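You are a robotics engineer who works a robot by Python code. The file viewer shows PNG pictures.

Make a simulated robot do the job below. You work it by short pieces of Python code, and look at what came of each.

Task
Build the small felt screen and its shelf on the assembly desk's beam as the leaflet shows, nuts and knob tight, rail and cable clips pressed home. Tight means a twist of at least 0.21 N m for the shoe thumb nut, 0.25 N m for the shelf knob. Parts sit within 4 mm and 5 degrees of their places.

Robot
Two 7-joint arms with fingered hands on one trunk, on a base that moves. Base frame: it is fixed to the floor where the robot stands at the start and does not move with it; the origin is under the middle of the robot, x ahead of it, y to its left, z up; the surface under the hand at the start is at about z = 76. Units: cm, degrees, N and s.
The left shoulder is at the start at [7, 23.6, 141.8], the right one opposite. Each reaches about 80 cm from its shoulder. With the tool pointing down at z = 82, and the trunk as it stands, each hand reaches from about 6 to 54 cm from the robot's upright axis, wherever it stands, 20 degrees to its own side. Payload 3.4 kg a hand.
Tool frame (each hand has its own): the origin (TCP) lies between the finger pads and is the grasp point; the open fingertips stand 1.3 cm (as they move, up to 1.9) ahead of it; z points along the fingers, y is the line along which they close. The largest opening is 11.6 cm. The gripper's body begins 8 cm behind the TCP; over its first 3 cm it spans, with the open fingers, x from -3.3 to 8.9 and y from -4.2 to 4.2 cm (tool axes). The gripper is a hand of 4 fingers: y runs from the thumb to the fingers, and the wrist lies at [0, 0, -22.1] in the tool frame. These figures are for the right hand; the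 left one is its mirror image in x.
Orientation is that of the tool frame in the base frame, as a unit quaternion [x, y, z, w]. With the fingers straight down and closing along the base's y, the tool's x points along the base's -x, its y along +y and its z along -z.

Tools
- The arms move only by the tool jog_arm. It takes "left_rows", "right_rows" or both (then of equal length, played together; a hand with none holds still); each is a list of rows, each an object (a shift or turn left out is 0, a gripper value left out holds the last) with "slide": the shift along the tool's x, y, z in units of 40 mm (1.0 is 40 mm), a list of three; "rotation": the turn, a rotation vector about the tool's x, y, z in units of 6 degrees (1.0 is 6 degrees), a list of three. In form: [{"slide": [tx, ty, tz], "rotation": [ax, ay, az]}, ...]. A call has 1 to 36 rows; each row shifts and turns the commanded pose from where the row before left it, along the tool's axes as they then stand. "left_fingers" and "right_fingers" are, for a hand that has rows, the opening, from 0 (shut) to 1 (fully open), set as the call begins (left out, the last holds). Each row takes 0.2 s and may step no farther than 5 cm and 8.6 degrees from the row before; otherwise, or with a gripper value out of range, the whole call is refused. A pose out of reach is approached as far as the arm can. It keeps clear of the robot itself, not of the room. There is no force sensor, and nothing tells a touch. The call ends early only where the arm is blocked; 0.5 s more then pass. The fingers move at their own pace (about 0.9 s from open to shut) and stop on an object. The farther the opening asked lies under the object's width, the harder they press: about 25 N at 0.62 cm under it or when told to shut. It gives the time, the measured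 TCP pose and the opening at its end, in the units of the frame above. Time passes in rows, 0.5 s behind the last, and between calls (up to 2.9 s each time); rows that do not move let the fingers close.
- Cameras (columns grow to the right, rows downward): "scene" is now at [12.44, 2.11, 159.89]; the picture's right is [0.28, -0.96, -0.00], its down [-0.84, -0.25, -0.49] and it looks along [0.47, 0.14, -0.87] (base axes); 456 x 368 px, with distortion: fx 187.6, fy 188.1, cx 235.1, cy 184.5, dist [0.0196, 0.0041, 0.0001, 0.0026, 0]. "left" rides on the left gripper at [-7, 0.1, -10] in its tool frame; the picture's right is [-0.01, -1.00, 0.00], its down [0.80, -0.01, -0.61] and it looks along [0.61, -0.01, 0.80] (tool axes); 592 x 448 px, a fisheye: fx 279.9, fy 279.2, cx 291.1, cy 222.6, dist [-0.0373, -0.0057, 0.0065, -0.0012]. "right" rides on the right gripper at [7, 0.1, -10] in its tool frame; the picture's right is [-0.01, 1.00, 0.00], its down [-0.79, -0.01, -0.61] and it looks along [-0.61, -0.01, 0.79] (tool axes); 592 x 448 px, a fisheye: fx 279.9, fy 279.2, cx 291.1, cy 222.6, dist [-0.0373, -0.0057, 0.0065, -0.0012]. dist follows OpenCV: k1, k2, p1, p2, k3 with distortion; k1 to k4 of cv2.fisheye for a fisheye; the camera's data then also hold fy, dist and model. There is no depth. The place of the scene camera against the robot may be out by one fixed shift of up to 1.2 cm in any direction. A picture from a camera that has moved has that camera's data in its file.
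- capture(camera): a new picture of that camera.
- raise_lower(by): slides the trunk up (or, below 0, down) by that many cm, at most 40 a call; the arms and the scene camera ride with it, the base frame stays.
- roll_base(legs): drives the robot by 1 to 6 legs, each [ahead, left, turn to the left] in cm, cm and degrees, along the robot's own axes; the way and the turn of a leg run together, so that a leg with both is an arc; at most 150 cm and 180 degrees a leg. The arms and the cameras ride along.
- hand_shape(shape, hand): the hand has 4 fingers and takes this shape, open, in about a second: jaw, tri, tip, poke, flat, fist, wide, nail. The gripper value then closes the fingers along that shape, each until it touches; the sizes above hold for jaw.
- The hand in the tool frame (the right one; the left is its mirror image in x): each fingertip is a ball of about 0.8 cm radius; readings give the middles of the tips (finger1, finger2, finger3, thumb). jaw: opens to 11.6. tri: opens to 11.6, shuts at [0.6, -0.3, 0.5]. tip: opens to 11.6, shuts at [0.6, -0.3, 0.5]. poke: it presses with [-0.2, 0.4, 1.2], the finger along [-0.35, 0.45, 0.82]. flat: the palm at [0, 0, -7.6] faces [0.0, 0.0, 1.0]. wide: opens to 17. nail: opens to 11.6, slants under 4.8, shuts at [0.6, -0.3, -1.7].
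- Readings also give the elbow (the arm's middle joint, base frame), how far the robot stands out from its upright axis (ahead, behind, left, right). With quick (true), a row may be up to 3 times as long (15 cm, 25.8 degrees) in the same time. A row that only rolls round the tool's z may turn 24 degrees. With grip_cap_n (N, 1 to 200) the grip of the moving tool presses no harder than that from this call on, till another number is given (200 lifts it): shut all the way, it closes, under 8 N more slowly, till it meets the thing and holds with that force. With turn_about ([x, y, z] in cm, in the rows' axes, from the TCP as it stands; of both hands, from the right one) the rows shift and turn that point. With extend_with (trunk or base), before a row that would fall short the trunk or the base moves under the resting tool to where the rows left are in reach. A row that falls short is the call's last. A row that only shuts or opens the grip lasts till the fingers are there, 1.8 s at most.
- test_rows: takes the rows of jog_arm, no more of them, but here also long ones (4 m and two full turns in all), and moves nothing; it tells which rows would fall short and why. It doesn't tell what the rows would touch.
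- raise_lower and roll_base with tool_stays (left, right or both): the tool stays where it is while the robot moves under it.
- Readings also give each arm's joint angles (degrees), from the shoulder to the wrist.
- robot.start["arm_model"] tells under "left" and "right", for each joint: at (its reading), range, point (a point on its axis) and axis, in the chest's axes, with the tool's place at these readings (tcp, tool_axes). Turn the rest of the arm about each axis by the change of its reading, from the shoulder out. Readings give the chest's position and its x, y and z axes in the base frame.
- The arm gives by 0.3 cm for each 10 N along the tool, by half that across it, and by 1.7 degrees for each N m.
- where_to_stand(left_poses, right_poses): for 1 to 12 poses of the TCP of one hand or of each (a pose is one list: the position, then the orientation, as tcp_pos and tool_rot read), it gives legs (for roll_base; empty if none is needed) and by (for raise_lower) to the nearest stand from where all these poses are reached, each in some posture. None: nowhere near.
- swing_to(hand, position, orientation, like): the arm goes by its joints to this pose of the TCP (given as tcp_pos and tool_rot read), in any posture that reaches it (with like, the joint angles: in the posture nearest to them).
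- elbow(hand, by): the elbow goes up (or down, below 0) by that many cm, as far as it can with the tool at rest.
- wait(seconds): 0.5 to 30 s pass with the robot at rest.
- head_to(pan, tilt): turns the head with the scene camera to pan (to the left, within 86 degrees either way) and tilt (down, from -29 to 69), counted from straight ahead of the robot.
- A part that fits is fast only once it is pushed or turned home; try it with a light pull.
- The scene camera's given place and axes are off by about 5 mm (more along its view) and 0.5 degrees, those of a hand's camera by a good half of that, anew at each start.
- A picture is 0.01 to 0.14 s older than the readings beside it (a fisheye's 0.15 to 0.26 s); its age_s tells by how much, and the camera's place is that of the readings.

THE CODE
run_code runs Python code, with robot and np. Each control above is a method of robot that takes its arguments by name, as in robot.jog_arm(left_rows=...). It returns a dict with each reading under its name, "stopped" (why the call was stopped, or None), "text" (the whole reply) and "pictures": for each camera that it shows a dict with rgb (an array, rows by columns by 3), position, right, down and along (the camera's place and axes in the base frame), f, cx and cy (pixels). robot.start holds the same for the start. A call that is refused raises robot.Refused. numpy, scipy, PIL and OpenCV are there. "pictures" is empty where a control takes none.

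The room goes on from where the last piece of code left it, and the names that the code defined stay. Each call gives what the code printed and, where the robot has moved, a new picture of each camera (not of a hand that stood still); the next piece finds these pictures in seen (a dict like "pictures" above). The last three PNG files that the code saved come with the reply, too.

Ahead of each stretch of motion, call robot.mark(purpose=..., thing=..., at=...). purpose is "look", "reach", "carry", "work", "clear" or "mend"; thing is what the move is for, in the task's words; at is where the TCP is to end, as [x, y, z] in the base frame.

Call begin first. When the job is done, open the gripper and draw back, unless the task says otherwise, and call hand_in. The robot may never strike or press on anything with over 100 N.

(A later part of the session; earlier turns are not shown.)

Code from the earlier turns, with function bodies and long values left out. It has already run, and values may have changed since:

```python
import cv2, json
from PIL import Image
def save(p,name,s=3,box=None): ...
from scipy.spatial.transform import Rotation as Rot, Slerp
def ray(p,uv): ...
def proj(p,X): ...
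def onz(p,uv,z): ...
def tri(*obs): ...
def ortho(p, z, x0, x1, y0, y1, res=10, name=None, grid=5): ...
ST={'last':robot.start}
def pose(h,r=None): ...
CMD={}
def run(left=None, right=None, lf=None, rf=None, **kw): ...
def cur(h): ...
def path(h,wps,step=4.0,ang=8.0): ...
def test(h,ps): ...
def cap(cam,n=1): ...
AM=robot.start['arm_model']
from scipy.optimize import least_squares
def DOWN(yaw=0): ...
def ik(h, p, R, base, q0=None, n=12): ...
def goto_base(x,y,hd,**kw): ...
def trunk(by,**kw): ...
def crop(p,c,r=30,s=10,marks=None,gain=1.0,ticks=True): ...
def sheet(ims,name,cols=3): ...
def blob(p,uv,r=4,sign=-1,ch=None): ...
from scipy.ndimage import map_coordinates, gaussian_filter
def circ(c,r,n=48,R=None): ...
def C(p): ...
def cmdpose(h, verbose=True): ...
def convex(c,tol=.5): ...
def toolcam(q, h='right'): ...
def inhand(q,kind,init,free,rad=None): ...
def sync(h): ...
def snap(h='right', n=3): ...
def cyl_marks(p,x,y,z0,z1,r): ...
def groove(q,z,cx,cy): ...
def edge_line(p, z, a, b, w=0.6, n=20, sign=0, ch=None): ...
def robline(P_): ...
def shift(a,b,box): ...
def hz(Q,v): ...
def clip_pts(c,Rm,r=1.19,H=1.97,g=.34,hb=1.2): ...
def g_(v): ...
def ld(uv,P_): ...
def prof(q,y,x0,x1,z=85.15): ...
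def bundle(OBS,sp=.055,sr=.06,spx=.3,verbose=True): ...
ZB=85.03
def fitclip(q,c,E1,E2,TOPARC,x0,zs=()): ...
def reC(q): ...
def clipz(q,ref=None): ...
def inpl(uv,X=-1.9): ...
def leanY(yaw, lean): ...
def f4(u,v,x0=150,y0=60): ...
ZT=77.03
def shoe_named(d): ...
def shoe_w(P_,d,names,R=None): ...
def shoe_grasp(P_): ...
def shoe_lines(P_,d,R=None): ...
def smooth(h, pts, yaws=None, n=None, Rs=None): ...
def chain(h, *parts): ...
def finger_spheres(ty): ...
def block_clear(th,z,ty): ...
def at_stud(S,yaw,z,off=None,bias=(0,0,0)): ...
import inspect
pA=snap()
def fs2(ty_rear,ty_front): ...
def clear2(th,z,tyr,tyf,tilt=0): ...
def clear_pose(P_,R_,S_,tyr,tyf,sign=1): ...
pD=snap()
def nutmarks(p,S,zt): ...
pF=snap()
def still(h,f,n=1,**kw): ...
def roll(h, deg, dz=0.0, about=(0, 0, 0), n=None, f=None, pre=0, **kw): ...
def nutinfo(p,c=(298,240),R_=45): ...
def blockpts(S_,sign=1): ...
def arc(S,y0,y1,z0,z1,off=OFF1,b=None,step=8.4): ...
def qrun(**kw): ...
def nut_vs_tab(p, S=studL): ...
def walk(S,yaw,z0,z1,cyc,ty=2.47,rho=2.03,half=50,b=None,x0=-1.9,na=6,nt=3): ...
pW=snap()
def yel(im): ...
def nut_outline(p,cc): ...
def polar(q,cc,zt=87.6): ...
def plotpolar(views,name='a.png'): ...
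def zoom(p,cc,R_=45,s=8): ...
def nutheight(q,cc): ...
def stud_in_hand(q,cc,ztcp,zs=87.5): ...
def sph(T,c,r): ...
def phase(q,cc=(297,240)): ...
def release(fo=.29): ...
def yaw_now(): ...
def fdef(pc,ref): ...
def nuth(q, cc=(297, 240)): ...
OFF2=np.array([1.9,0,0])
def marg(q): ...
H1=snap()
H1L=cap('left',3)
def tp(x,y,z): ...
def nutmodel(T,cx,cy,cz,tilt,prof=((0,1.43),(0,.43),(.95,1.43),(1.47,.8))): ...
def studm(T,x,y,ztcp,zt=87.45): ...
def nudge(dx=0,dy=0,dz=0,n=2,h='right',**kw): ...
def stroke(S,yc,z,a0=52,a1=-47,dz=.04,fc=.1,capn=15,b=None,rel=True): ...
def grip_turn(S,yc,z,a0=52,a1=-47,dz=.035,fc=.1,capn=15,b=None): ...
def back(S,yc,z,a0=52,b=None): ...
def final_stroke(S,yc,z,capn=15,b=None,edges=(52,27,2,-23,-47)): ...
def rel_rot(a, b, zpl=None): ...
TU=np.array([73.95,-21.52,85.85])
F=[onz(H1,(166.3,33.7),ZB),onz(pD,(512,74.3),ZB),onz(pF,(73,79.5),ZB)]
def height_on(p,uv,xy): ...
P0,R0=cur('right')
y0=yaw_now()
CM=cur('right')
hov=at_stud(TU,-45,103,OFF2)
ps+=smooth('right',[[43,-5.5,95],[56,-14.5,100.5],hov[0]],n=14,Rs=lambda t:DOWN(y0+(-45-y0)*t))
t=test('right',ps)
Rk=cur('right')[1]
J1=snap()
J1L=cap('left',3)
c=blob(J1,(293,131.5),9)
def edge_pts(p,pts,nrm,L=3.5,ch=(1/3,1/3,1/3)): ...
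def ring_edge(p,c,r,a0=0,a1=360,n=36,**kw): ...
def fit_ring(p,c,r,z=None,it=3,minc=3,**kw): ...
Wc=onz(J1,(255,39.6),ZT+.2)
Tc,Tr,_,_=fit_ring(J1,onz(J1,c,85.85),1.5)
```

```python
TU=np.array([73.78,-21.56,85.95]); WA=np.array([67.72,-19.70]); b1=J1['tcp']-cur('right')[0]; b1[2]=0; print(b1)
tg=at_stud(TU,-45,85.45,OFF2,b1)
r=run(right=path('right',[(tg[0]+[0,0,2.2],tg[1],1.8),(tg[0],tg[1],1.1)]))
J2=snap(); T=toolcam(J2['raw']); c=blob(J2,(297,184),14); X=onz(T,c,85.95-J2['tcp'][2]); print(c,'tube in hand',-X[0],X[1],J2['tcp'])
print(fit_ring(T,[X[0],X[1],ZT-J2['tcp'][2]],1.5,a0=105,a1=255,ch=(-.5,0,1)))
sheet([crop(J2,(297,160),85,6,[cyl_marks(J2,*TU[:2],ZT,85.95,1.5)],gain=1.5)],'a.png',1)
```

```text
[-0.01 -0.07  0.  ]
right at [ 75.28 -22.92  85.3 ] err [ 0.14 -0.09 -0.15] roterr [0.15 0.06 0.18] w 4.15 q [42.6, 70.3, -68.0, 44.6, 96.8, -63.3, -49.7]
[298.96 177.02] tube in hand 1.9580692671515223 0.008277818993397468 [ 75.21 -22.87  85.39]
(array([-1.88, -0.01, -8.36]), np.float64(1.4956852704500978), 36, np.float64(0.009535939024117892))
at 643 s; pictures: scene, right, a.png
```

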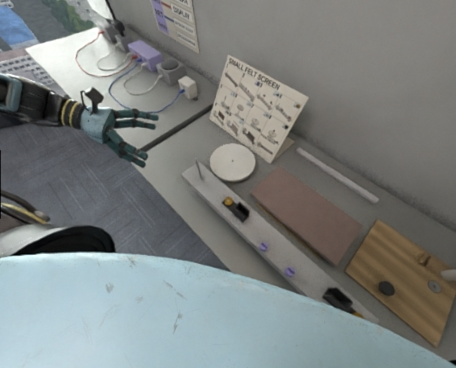

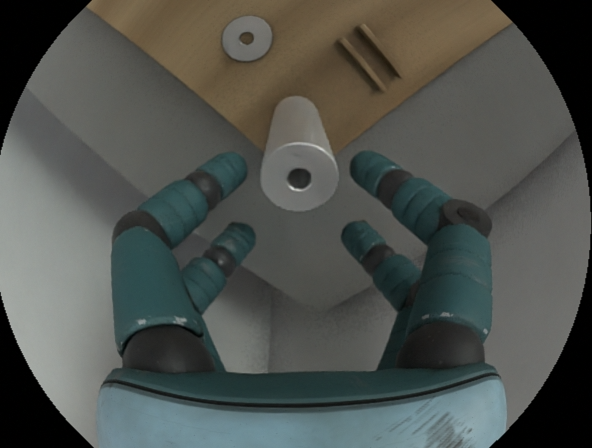

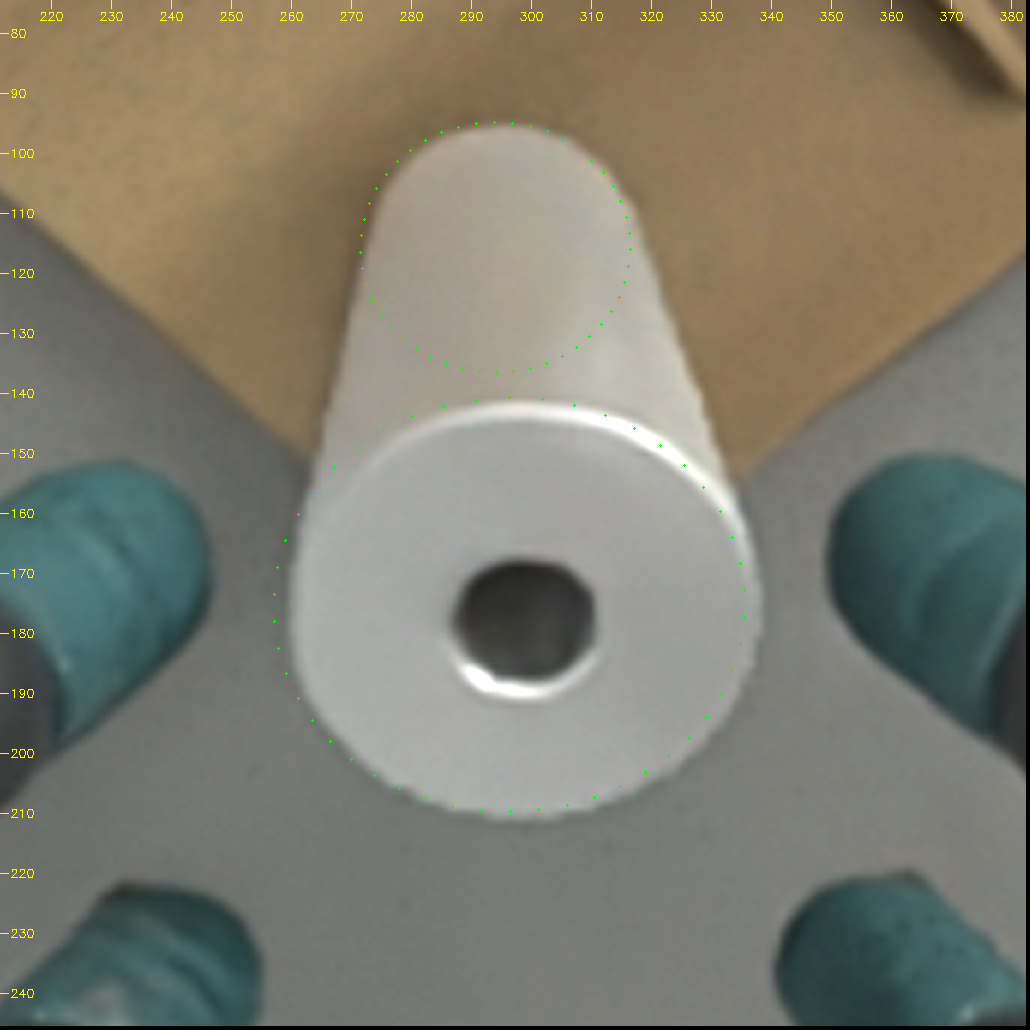

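```python
r=still('right',.13,grip_cap_n=12); print(r['right_fingertips'])
J3=snap(n=2)
robot.mark(purpose='carry',thing='spacer tube',at=[42.4,60.7,107])
P0,R0=cur('right')
r=run(right=path('right',[(P0+[0,0,1.6],R0,.8),(P0+[0,0,5],R0,1.7)])); print(r['right_fingertips'])
J4=snap()
def tube_in(q):
    T=toolcam(q['raw']); c=blob(q,(298,178),14); X=onz(T,c,.5)
    b=fit_ring(T,[X[0],X[1],-8.4],1.5,a0=105,a1=255,ch=(-.5,0,1),L=6); return np.array([-X[0],X[1]]),np.array([-b[0][0],b[0][1]]),b[1:]
print(tube_in(J2),tube_in(J3),tube_in(J4),sep='\n')
sheet([crop(q,(297,155),70,5,gain=1.5) for q in (J3,J4)],'a.png',2)
```

```text
[[1.95, 1.98, 0.45], [-1.9, 0.58, -0.03], [-1.9, -0.69, 0.0], [1.85, -2.0, 0.42]]
right at [ 75.23 -22.82  90.37] err [ 0.09  0.01 -0.08] roterr [ 0.11 -0.04  0.08] w 2.2 q [44.7, 77.9, -66.3, 55.1, 95.1, -67.8, -45.1]
[[1.9, 2.14, 0.52], [-1.9, 0.58, -0.03], [-1.92, -0.61, 0.0], [1.94, -1.86, 0.48]]
(array([1.93, 0.01]), array([ 1.87, -0.01]), (np.float64(1.4988338547010585), 36, np.float64(0.009494976301268554)))
(array([1.84, 0.06]), array([ 1.83, -0.11]), (np.float64(1.5094531316399395), 36, np.float64(0.0063478216127288)))
(array([1.87, 0.11]), array([ 1.8 , -0.14]), (np.float64(1.5161536805087041), 36, np.float64(0.009759531353161044)))
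at 646 s; pictures: scene, right, a.png
```

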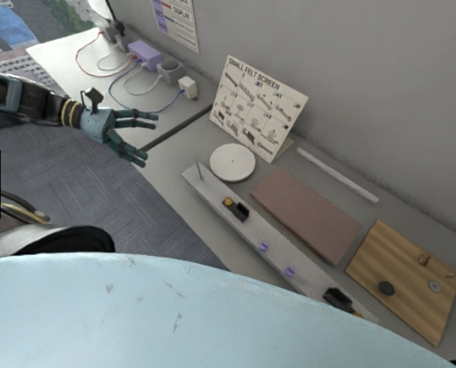

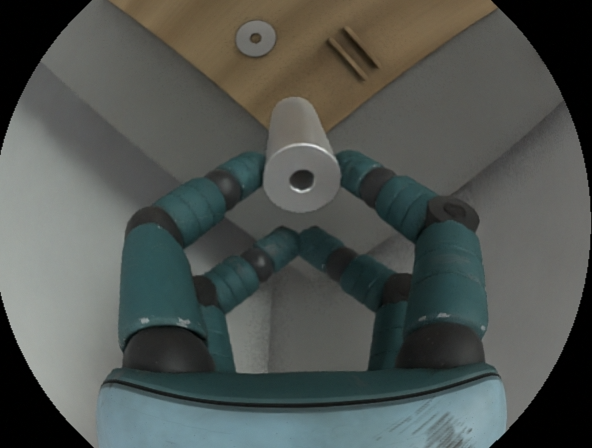

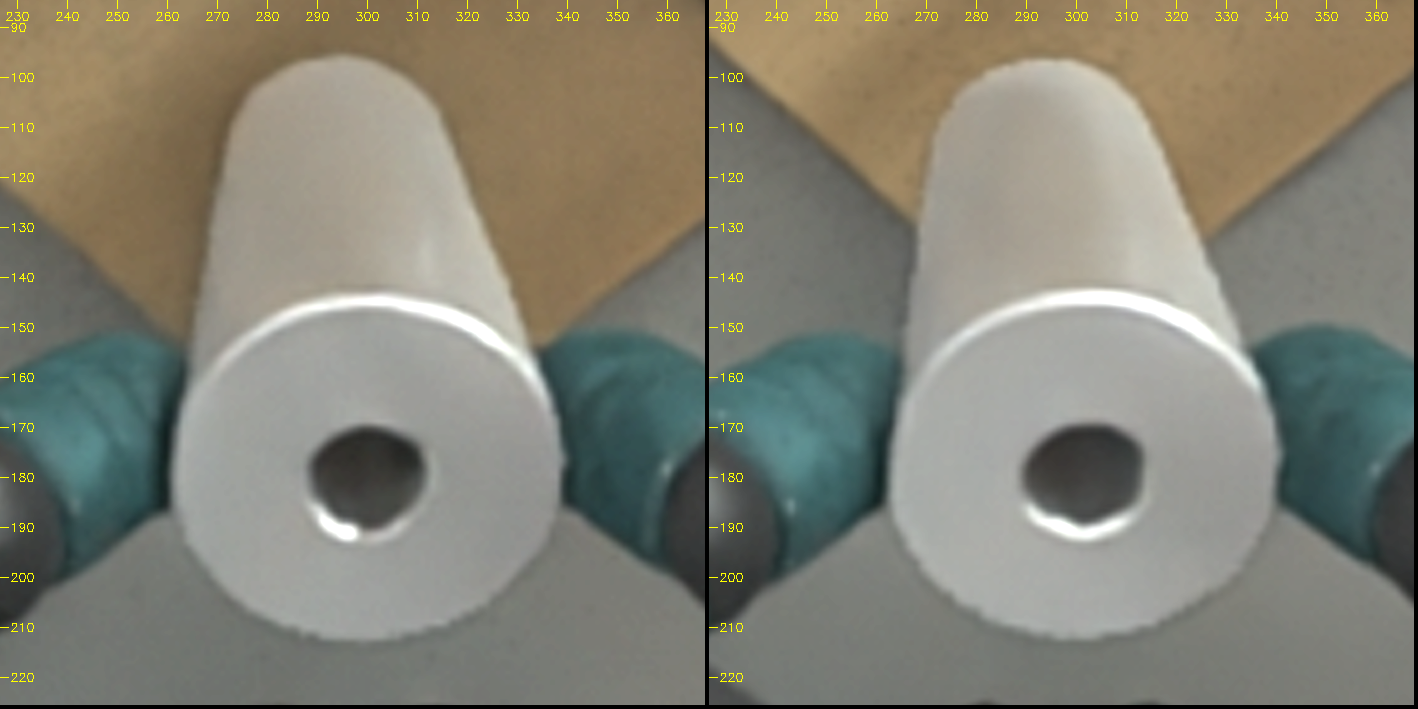

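```python
print(blob(pD,(514,217),4),blob(pA,(541,102),5))
hs=[(pD,blob(pD,(514,217),4)),(pA,blob(pA,(541,102),5)),(J1L,blob(J1L,(207.5,162),3)),(H1L,blob(H1L,(221.5,191.5),3))]
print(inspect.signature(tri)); 
def tri2(obs):
    A=np.zeros((3,3));b=np.zeros(3)
    for p_,uv in obs:
        d=np.atleast_2d(ray(p_,uv))[0]; d/=np.linalg.norm(d); M=np.eye(3)-np.outer(d,d); A+=M; b+=M@p_['position']
    X=np.linalg.solve(A,b); return X,[np.round(proj(p_,X)-uv,1) for p_,uv in obs]
print(tri2(hs)); print(tri2(hs[:2]))
for p_,uv in hs: print(onz(p_,uv,80))
Image.fromarray(np.hstack([cv2.resize(np.clip(pA['rgb'][0:230,420:592]*1.5,0,255).astype(np.uint8),None,fx=4,fy=4,interpolation=cv2.INTER_CUBIC),cv2.resize(np.clip(pD['rgb'][100:330,420:592]*1.5,0,255).astype(np.uint8),None,fx=4,fy=4,interpolation=cv2.INTER_CUBIC)])).save('a.png')
sheet([crop(J1L,(212,170),70,6,gain=1.3),crop(pW,(480,80),80,5,gain=1.5)],'b.png',2)
```

```text
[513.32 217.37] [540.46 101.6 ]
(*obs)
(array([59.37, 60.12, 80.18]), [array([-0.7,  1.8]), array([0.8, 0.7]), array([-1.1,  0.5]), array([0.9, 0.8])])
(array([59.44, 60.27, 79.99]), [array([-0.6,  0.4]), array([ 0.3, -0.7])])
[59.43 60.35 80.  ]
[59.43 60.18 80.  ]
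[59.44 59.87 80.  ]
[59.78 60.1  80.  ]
at 646 s; pictures: a.png, b.png
```

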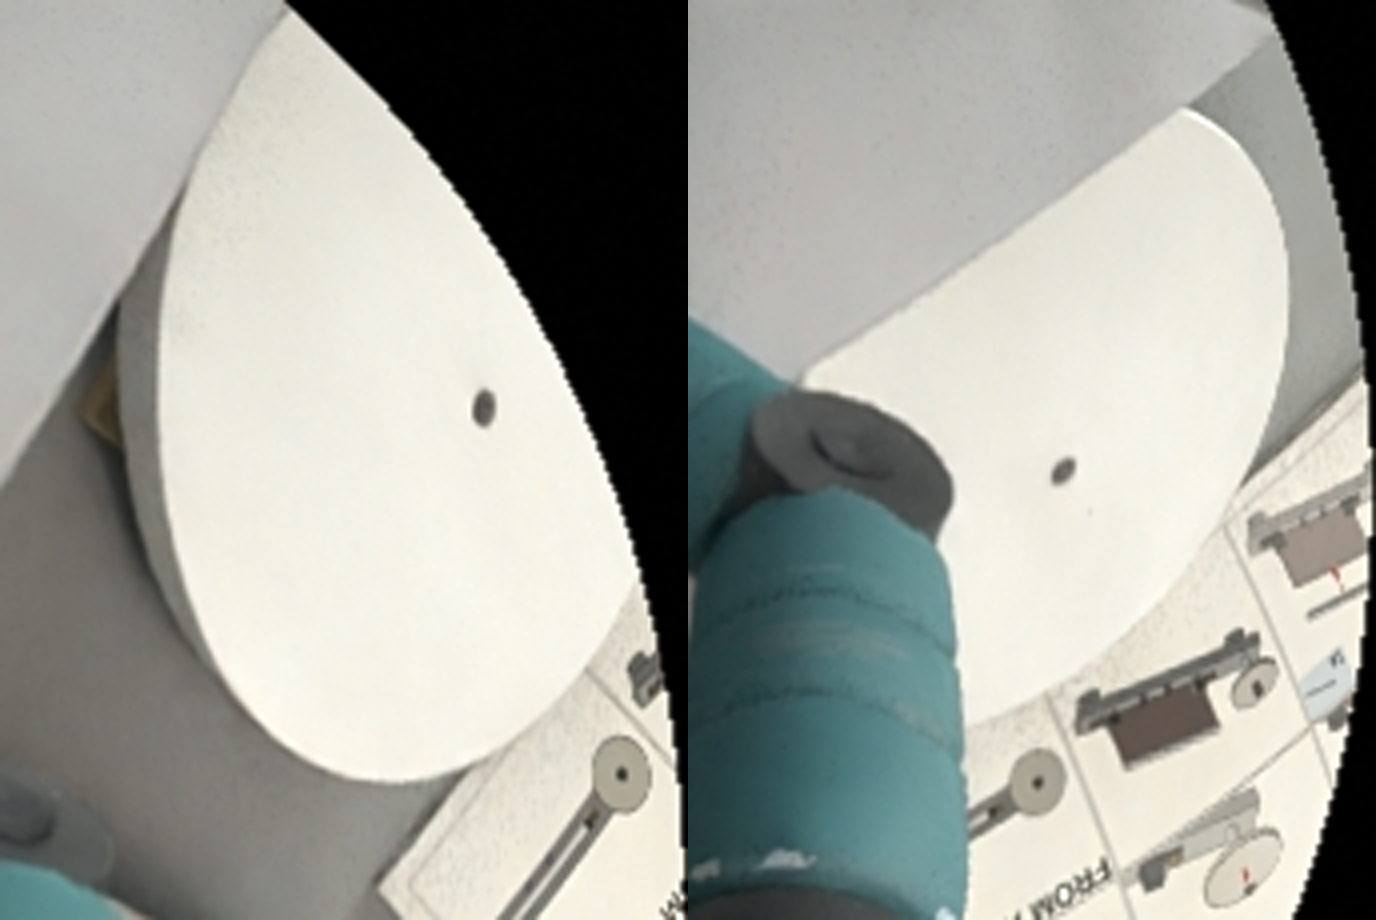

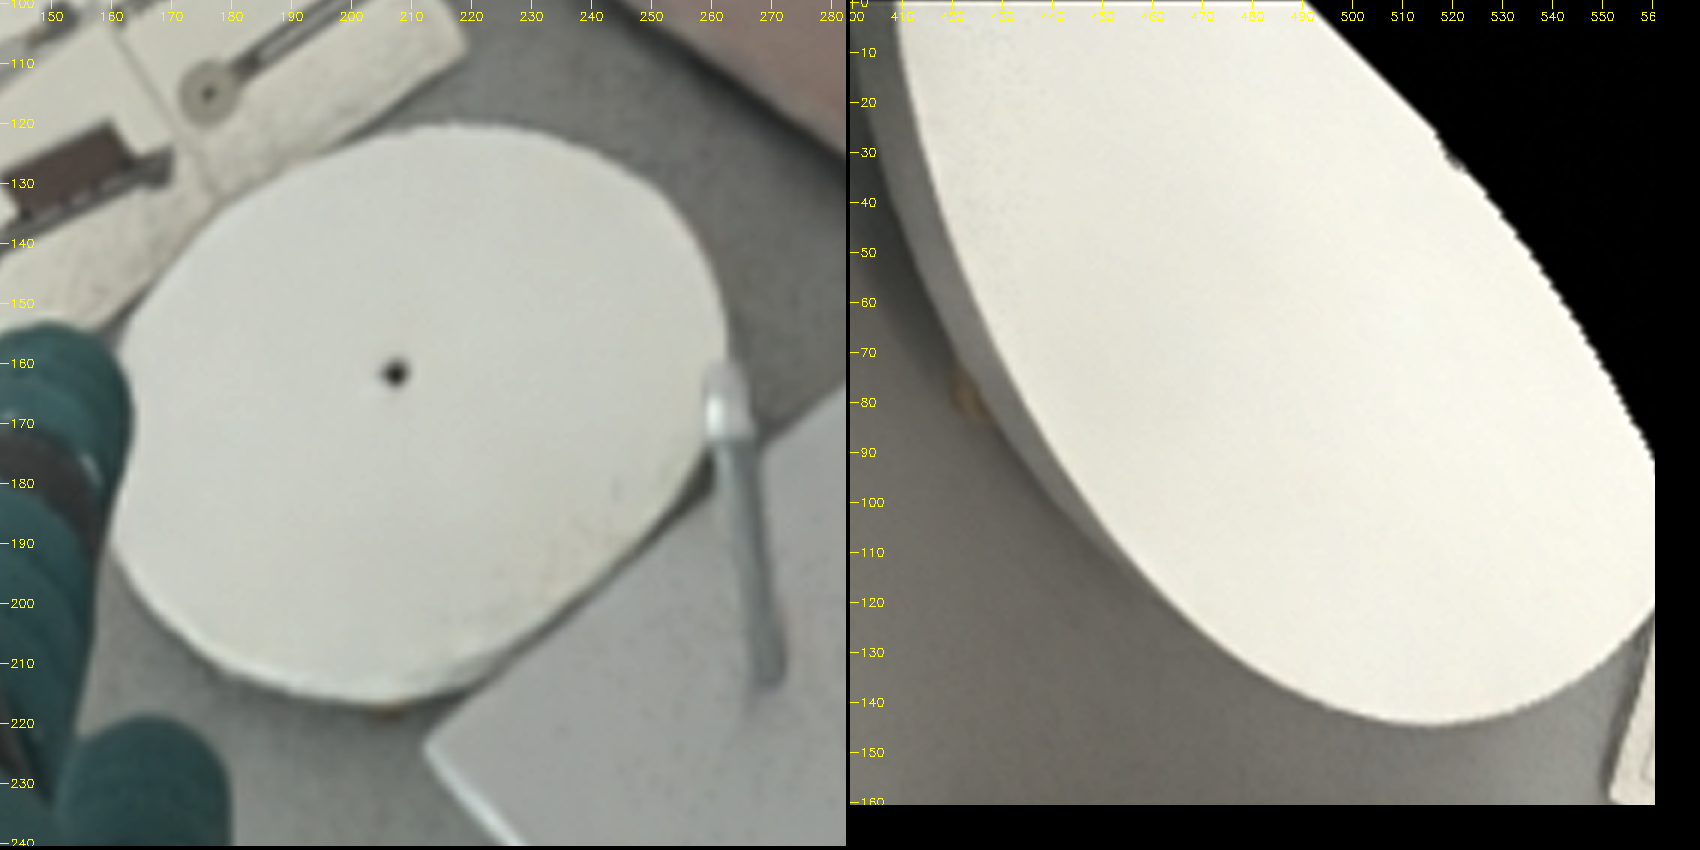

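```python
DC=np.array([59.43,60.25,80.0])
for zt in (79.7,80,80.3):
    print(zt,[ (lambda o:(o[0][:2].round(2),round(o[1],2),o[2],round(o[3],3)))(fit_ring(q,[*DC[:2],zt],10,a0=a0,a1=a1,L=4,it=4)) for q,a0,a1 in ((pA,-150,-10),(pW,-170,-20),(pD,20,130),(J1L,-120,40))])
def ringm(q,c,r,col,n=120): return (proj(q,circ(c,r,n)),col)
print('block corner',onz(pA,(440,103),76.05),onz(pA,(448,110),76.05),onz(J1L,(206,219.5),76.05),onz(pW,(421,81),76.05))
sheet([crop(pA,(490,110),85,5,[ringm(pA,DC,10,(0,255,0)),ringm(pA,DC-[0,0,1.2],10,(255,0,0)),ringm(pA,DC,.45,(255,0,0),12)],gain=1.5),crop(pW,(480,70),85,5,[ringm(pW,DC,10,(0,255,0)),ringm(pW,DC-[0,0,1.2],10,(255,0,0))],gain=1.5)],'a.png',2)
ortho(J1L,80,40,90,35,90,res=14,name='b.png');
```

```text
79.7 [(array([59.8 , 60.36]), np.float64(10.28), 36, np.float64(0.018)), (array([59.67, 60.19]), np.float64(10.29), 34, np.float64(0.012)), (array([59.9 , 60.43]), np.float64(10.36), 36, np.float64(0.091)), (array([59.87, 59.7 ]), np.float64(10.07), 36, np.float64(0.052))]
80 [(array([59.46, 60.21]), np.float64(10.1), 36, np.float64(0.016)), (array([59.37, 60.13]), np.float64(10.12), 34, np.float64(0.012)), (array([59.48, 60.28]), np.float64(10.18), 36, np.float64(0.091)), (array([59.65, 59.78]), np.float64(9.99), 36, np.float64(0.051))]
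80.3 [(array([59.12, 60.08]), np.float64(9.94), 36, np.float64(0.016)), (array([59.06, 60.05]), np.float64(9.93), 34, np.float64(0.011)), (array([59.05, 60.09]), np.float64(10.03), 36, np.float64(0.089)), (array([59.42, 59.85]), np.float64(9.92), 36, np.float64(0.051))]
block corner [52.35 53.43 76.05] [53.46 53.35 76.05] [52.88 66.95 76.05] [52.17 53.33 76.05]
at 646 s; pictures: a.png, b.png
```

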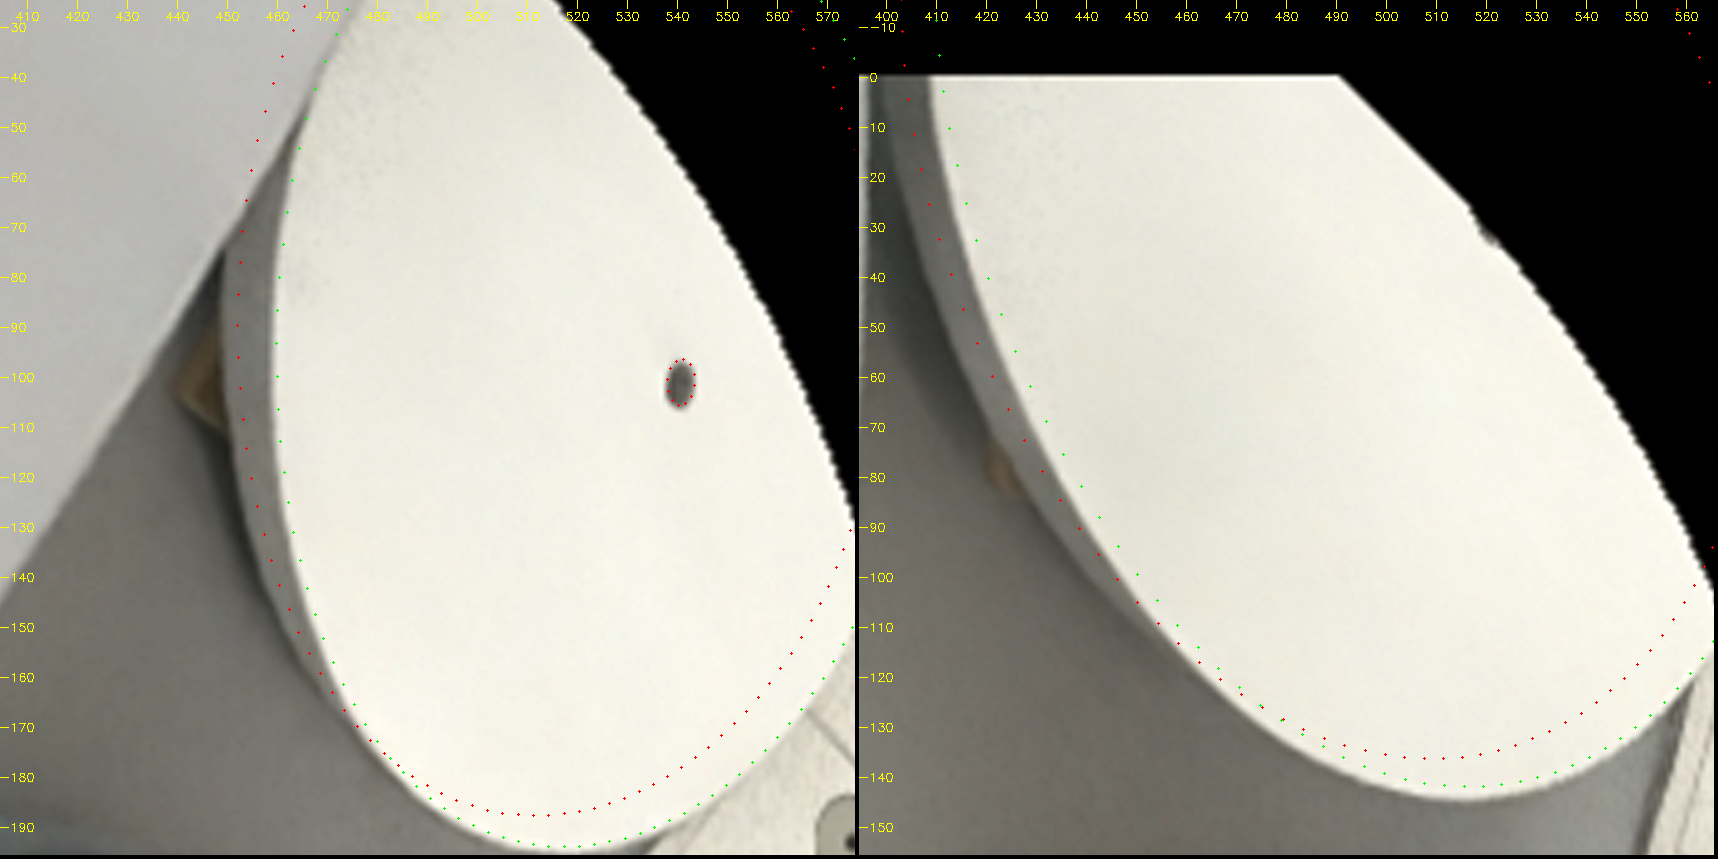

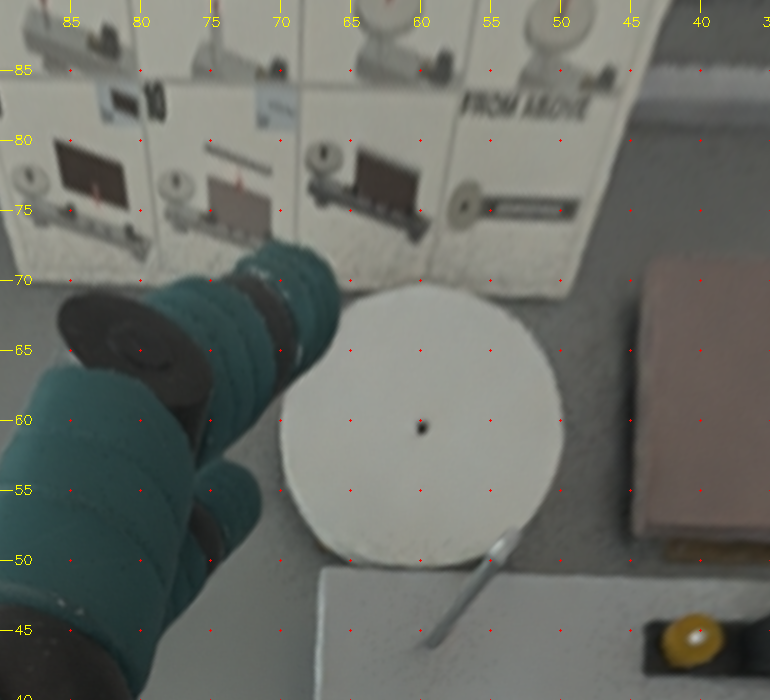

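```python
DC=np.array([59.4,60.17,80.08]); ROD=np.array([42.42,60.68,97.4])
stS=(12,60.5,0,136)
for nm,h,P_,R_,q0 in [('tube hi','right',[44.3,60.7,107.5],DOWN(0),[30,10,-60,100,40,-90,0]),('tube lo','right',[44.3,60.7,93.5],DOWN(0),[30,10,-60,100,40,-90,0]),('pick','right',[59.4,48,79.6],DOWN(90),[20,20,-30,70,30,-80,-100]),('put','right',[42.4,48.5,100],DOWN(90),[0,30,-40,120,30,-90,-100]),('put','right',[42.4,48.5,94.7],DOWN(90),[0,30,-40,120,30,-90,-100]),('pickL','left',[59.4,72.4,79.6],DOWN(90),None),('putL','left',[42.4,72.9,100],DOWN(90),None)]:
    e,q,el=ik(h,P_,R_,stS,q0=np.array(q0,float) if q0 else np.array(AM[h]['at']),n=3); print(nm,round(e,1),q.round(0),el.round(0))
print(AM['left']['at'],AM['left']['range'])
bx,by,bh=ST['last']['robot x, y, heading']
def rel2w(p,st=None):
    bx,by,bh=st or ST['last']['robot x, y, heading']; return Rot.from_euler('z',bh,degrees=True).apply(p)+[bx,by,0]
tg=rel2w([32.3,-3.8,100.5]); print(tg)
ps=smooth('right',[[70,-16,96],[56,8,100],tg],n=20,Rs=lambda t:DOWN(-45+70.6*t))
print(test('right',ps)[:200])
```

```text
tube hi 0.0 [  60.   18.  -77.  116.   65. -104.    1.] [ 42.  31. 123.]
tube lo 0.0 [ 37.  17. -76. 103.  40. -95. -13.] [ 35.  31. 115.]
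pick 0.0 [  42.   15.  -74.   53.   51.  -64. -140.] [ 38.  33. 116.]
put 0.0 [  33.   43.  -64.  130.   49. -100. -106.] [ 32.  20. 118.]
put 0.0 [  26.   41.  -65.  123.   41.  -94. -111.] [ 30.  21. 117.]
pickL 0.0 [  48.   15.  -86.   52. -120.   60.   44.] [ 39.  88. 118.]
putL 0.0 [  56.   48.  -87.  130. -121.   88.   82.] [ 36. 103. 125.]
[65.53, 46.86, -74.26, 101.24, -106.69, 90.64, -38.01] [[-66.0, 170.0], [-23.0, 147.0], [-147.0, 147.0], [2.0, 144.0], [-164.0, 164.0], [-115.0, 115.0], [-172.0, 172.0]]
[ 43.41  29.48 100.5 ]
20 every row is in reach
every row is in reach
right fingertips at the last pose, as now bent (base frame): [[40.6, 30.4, 100.0], [44.7, 30.7, 100.5], [45.2, 29.6, 100.5], [42.4, 26.8, 100.1]]
at 646 s; pictures: scene
```

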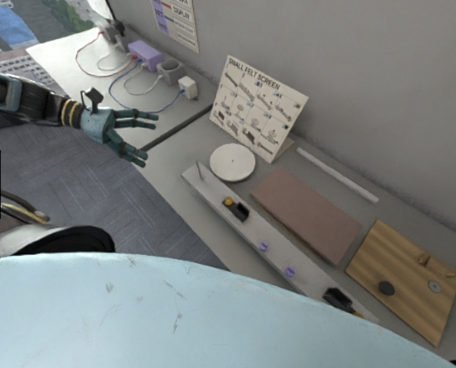

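```python
robot.mark(purpose='carry',thing='spacer tube',at=[44.3,56.7,107.5])
r=run(right=ps)
r=trunk(7)
r=goto_base(12,60.5,0)
print(r['right_fingertips'])
K1=snap(); save(K1,'a.png',2); print(tube_in(K1))
```

```text
right at [ 43.15  29.41 100.59] err [-0.26 -0.07  0.09] roterr [0.   0.   0.17] w 2.18 q [61.6, 27.5, -77.3, 124.2, 68.2, -102.6, 1.4]
t 651.8 stopped None
left [32.92, 66.47, 115.92] [0.349, 0.797, -0.195, 0.454] w 11.57 q [-16.7, 128.6, -33.7, 105.6, -155.3, -62.7, -47.3] elbow [5.29, 66.35, 150.18]
right [43.16, 29.45, 107.68] [-0.223, 0.975, 0.001, 0.0] w 2.12 q [62.2, 27.6, -78.1, 124.0, 68.4, -101.8, 1.6] elbow [54.45, 1.41, 124.67]
base [12.64, 18.95, 25.6] chest [13.08, 18.94, 135.76]
t 655.2 stopped None
left [50.62, 95.13, 115.9] [0.516, 0.7, -0.291, 0.399] w 11.57 q [-16.6, 128.7, -33.8, 105.6, -155.3, -62.8, -47.3] elbow [25.37, 106.51, 150.42]
right [44.01, 57.34, 107.59] [-0.002, 1.0, 0.002, 0.0] w 2.12 q [62.3, 27.5, -78.0, 124.0, 68.5, -101.9, 1.7] elbow [41.84, 26.76, 124.4]
base [11.55, 60.5, 0.1] chest [12.14, 61.0, 135.8]
[[1.93, 1.91, 0.45], [-1.9, 0.58, -0.03], [-1.92, -0.61, 0.0], [1.92, -1.94, 0.45]]
(array([1.85, 0.03]), array([ 1.87, -0.  ]), (np.float64(1.5367854191784658), 25, np.float64(0.01088973546663425)))
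at 655 s; pictures: scene, right, left, a.png
```

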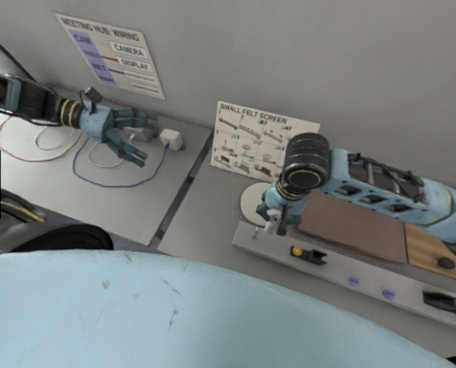

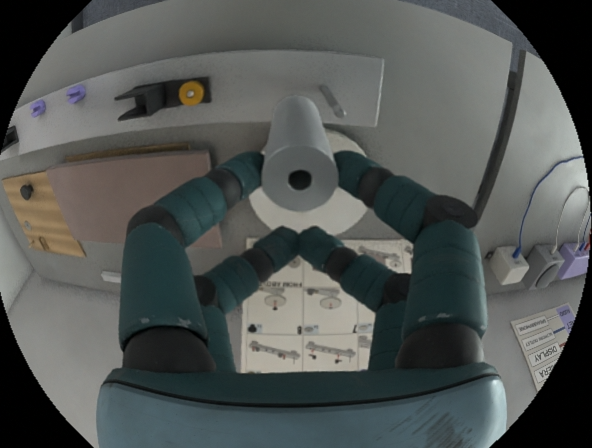

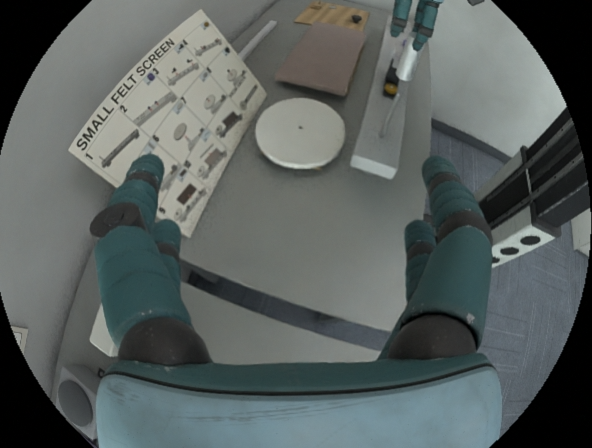

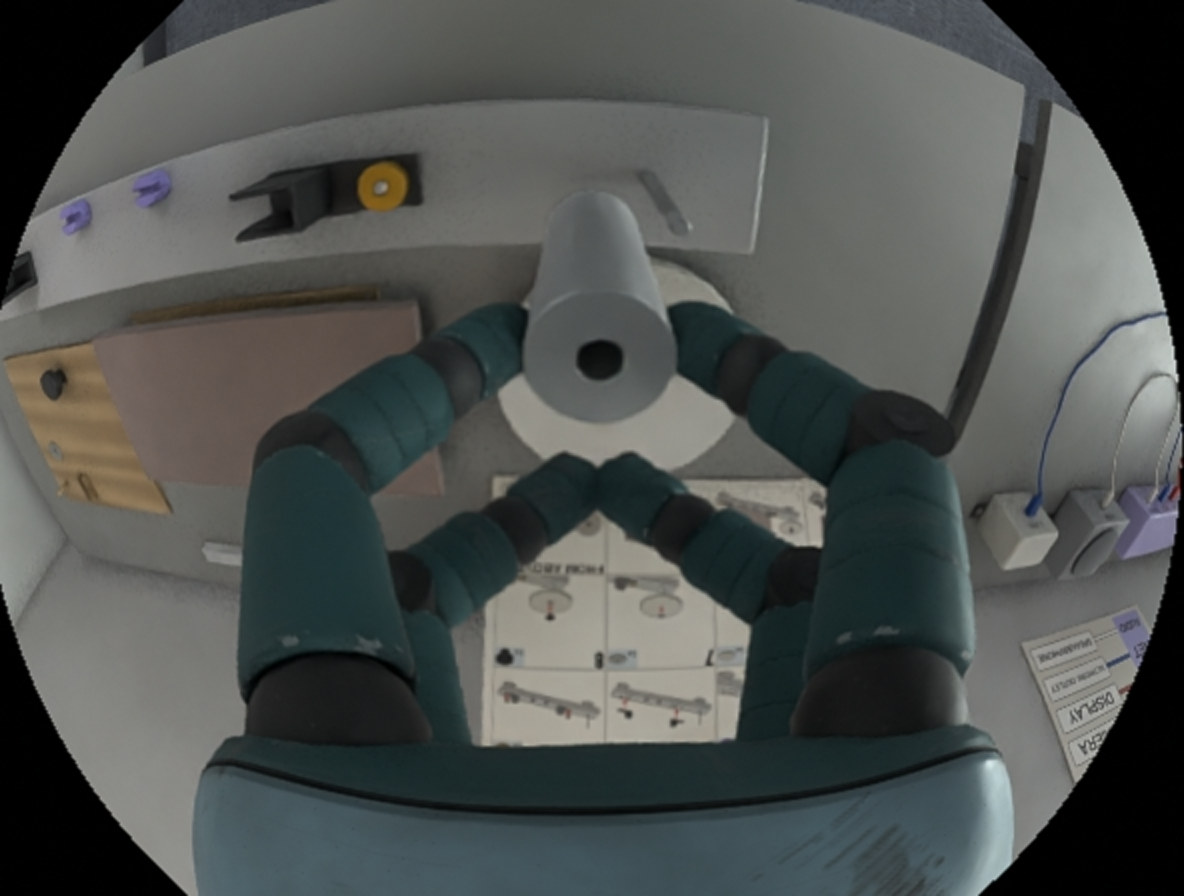

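```python
CMD['right']=(pose('right')[0],DOWN(0.1)); sync('right'); print(cur('right')[0],K1['tcp'])
K1=snap(n=6); K1L=cap('left',5)
sheet([crop(K1,(318,105),35,12,[(proj(K1,np.r_[circ([*ROD[:2],ZB],.43,20),circ(ROD,.3,20)]),(255,0,0))],gain=1.7),crop(K1L,(398,85),55,7,gain=1.3)],'a.png',2)
```

```text
[ 43.83  57.09 107.62] [ 43.99  57.34 107.62]
at 655 s; pictures: scene, a.png
```

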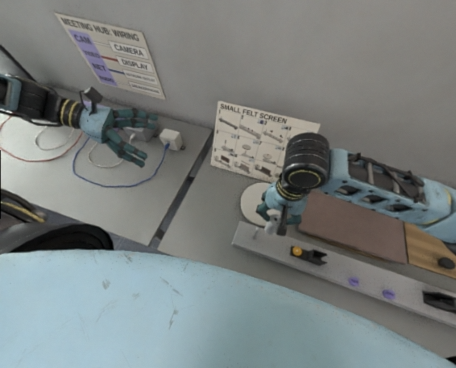

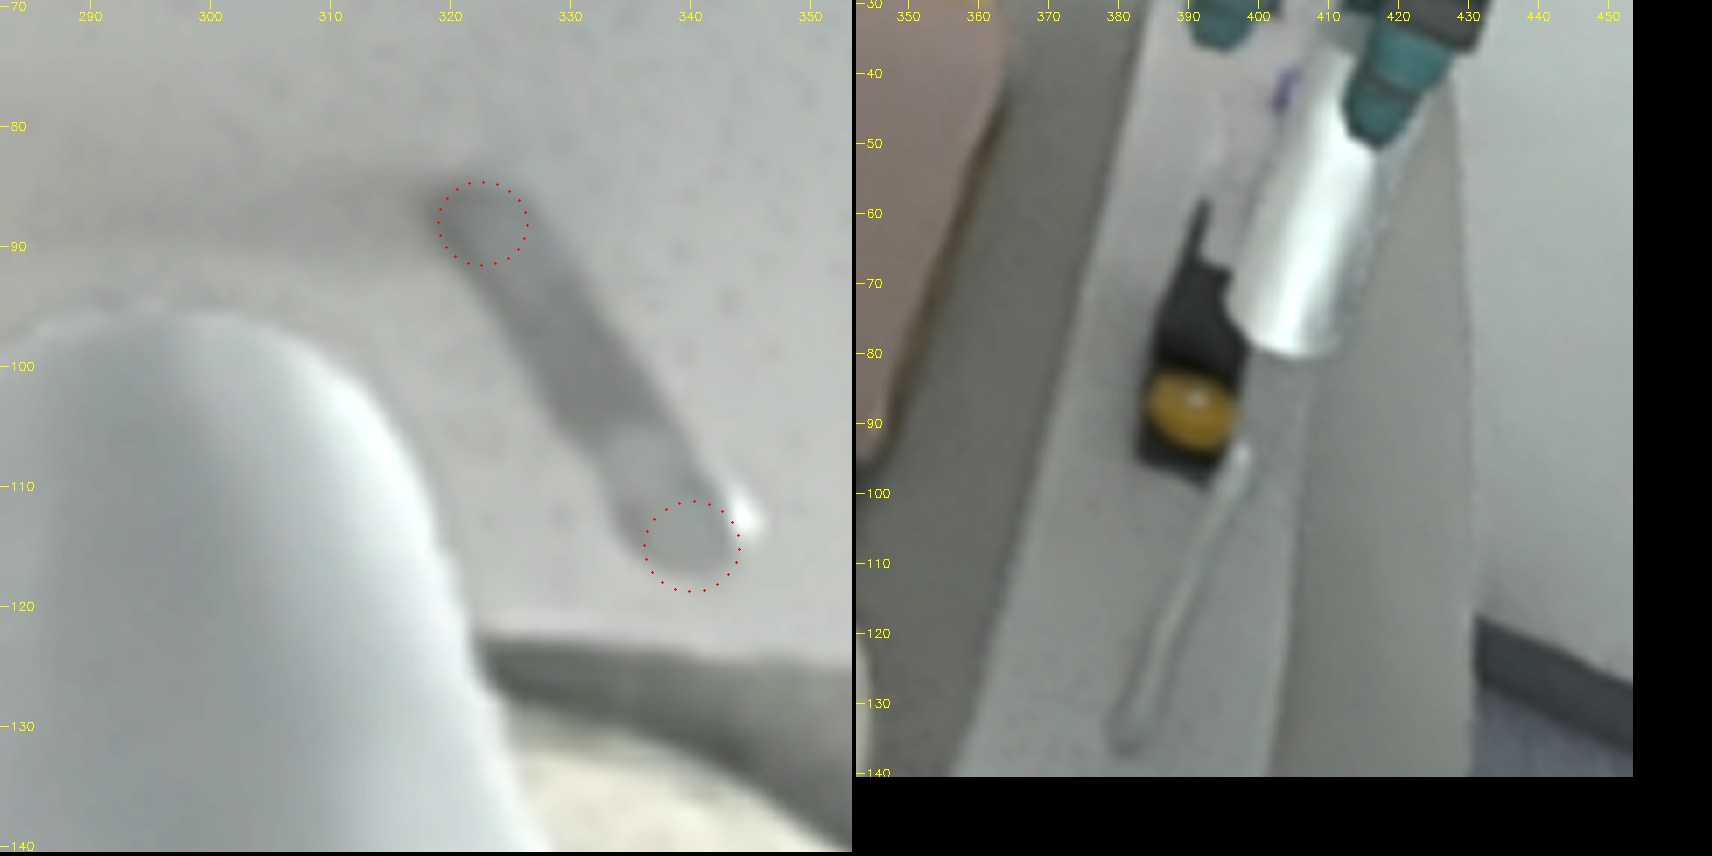

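```python
T=toolcam(K1['raw']); Xr=onz(T,(339.5,113.3),97.25-107.62); Xr=np.array([-Xr[0],Xr[1],0]); Xf=onz(T,(322.7,88),ZB-107.62); Xb=np.r_[tube_in(K1)[1],0]; print(Xr,Xf,Xb)
P0,R0=cur('right'); Pt=P0+R0.apply(Xr-Xb); Pt[2]=97.4+8.4+.6; print(Pt)
robot.mark(purpose='carry',thing='spacer tube',at=[Pt[0],Pt[1],93.6])
r=run(right=path('right',[(Pt+[0,-.6,.4],R0,1.1),(Pt,R0,.4)]))
K2=snap(n=5); K2L=cap('left',5); print(tube_in(K2))
T=toolcam(K2['raw']); zt=K2['tcp'][2]; b=tube_in(K2)[1]
sheet([crop(K2,(296,100),35,12,[(proj(T,np.r_[circ([-b[0],b[1],ZB-zt],.43,20),circ([-b[0],b[1],-8.4],1.5,60)]),(255,0,0))],gain=1.7),crop(K2L,(398,100),42,10,gain=1.3)],'a.png',2)
```

```text
[1.63 3.28 0.  ] [ -1.53   3.29 -22.59] [ 1.85 -0.01  0.  ]
[ 44.04  60.38 106.4 ]
right at [ 44.11  60.41 106.32] err [ 0.07  0.03 -0.08] roterr [0.23 0.   0.13] w 2.12 q [62.0, 20.9, -80.0, 118.2, 66.3, -101.1, 2.6]
(array([1.85, 0.03]), array([ 1.83, -0.08]), (np.float64(1.6381213577415257), 24, np.float64(0.039093940694951944)))
at 657 s; pictures: scene, right, a.png
```

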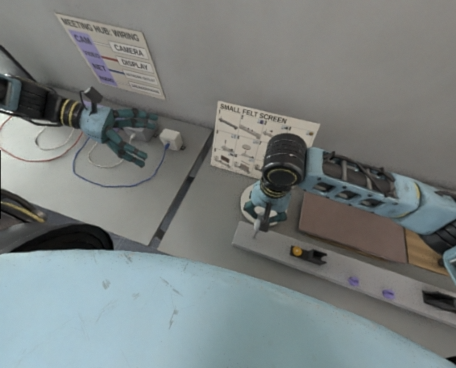

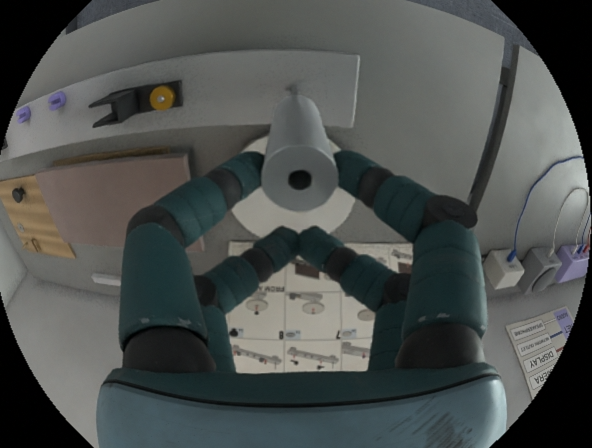

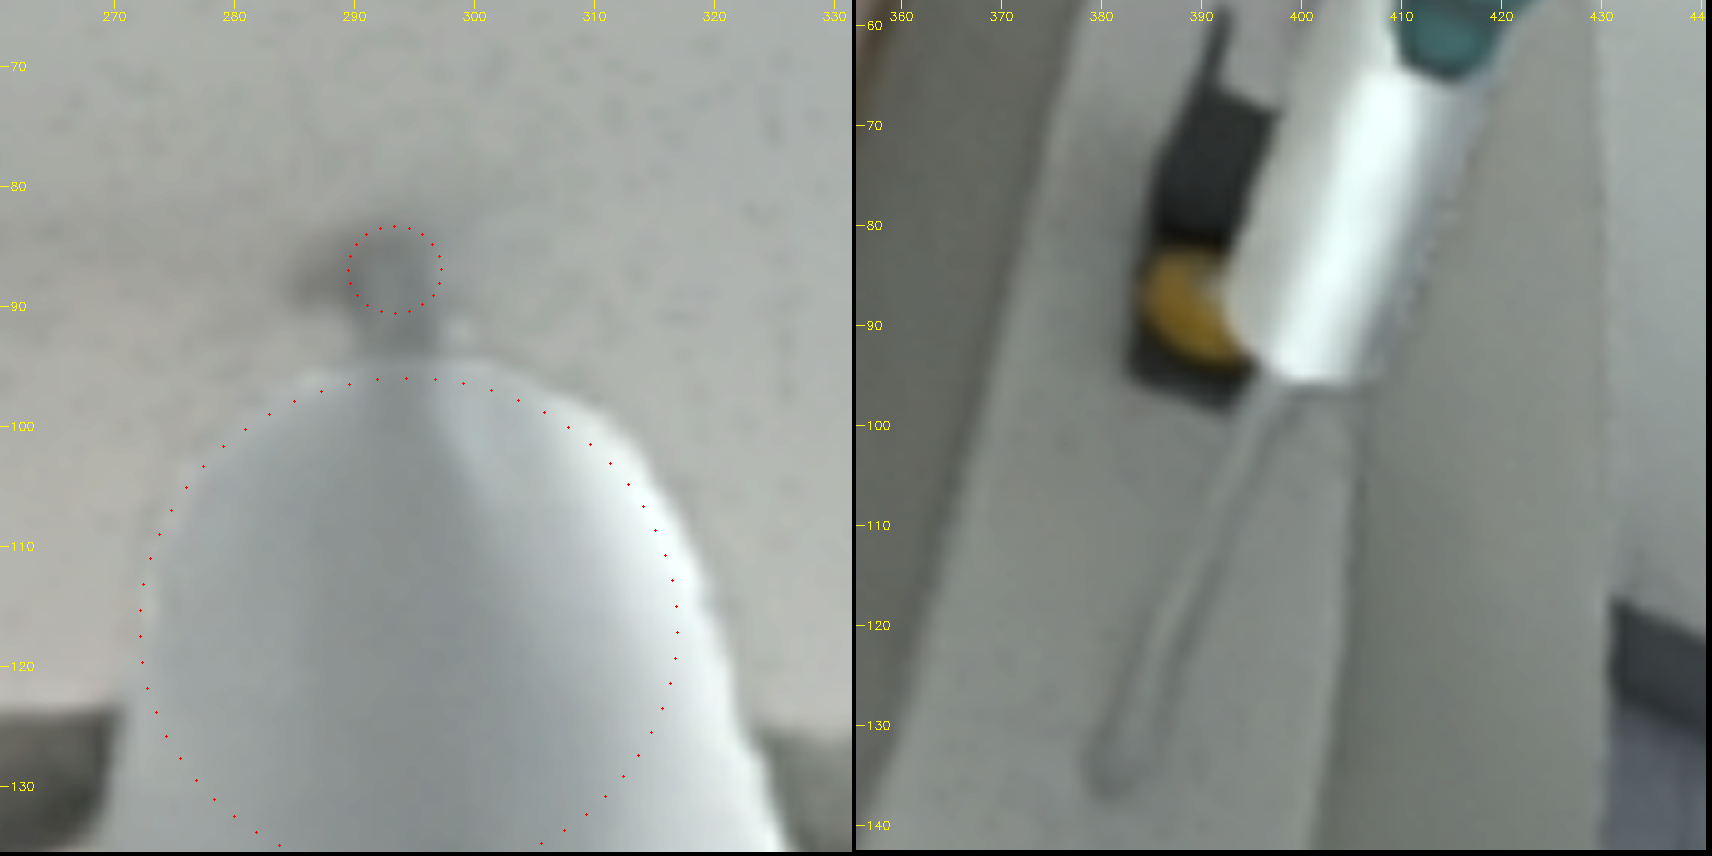

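```python
D=dict(K2L); D['rgb']=np.clip(128+3*(K2L['rgb'].astype(float)-K1L['rgb']),0,255).astype(np.uint8)
Xt=height_on(K1L,(397.2,94.3),ROD); print('rod top from the left camera',Xt, onz(K1L,(381.3,135),ZB))
def rodm(q,xy,z0,z1,r,col):
    d=np.array(xy[:2])-q['position'][:2]; n=np.array([-d[1],d[0],0])/np.linalg.norm(d)
    return (proj(q,np.array([np.r_[xy[:2],z]+s*r*n for z in np.linspace(z0,z1,14) for s in(-1,1)])),col)
sheet([crop(K1L,(398,100),42,10,[rodm(K1L,Xt,ZB,97.4,.42,(255,0,0))],gain=1.5),crop(D,(398,100),42,10,[rodm(K1L,Xt,ZB,97.4,.42,(255,0,0)),rodm(K1L,Xt,98,106,1.5,(255,0,0)),(proj(K1L,circ([*Xt[:2],98],1.5)),(255,0,0))])],'a.png',2)
```

```text
rod top from the left camera [42.53 60.66 97.12] [42.37 60.12 85.03]
at 657 s; pictures: a.png
```

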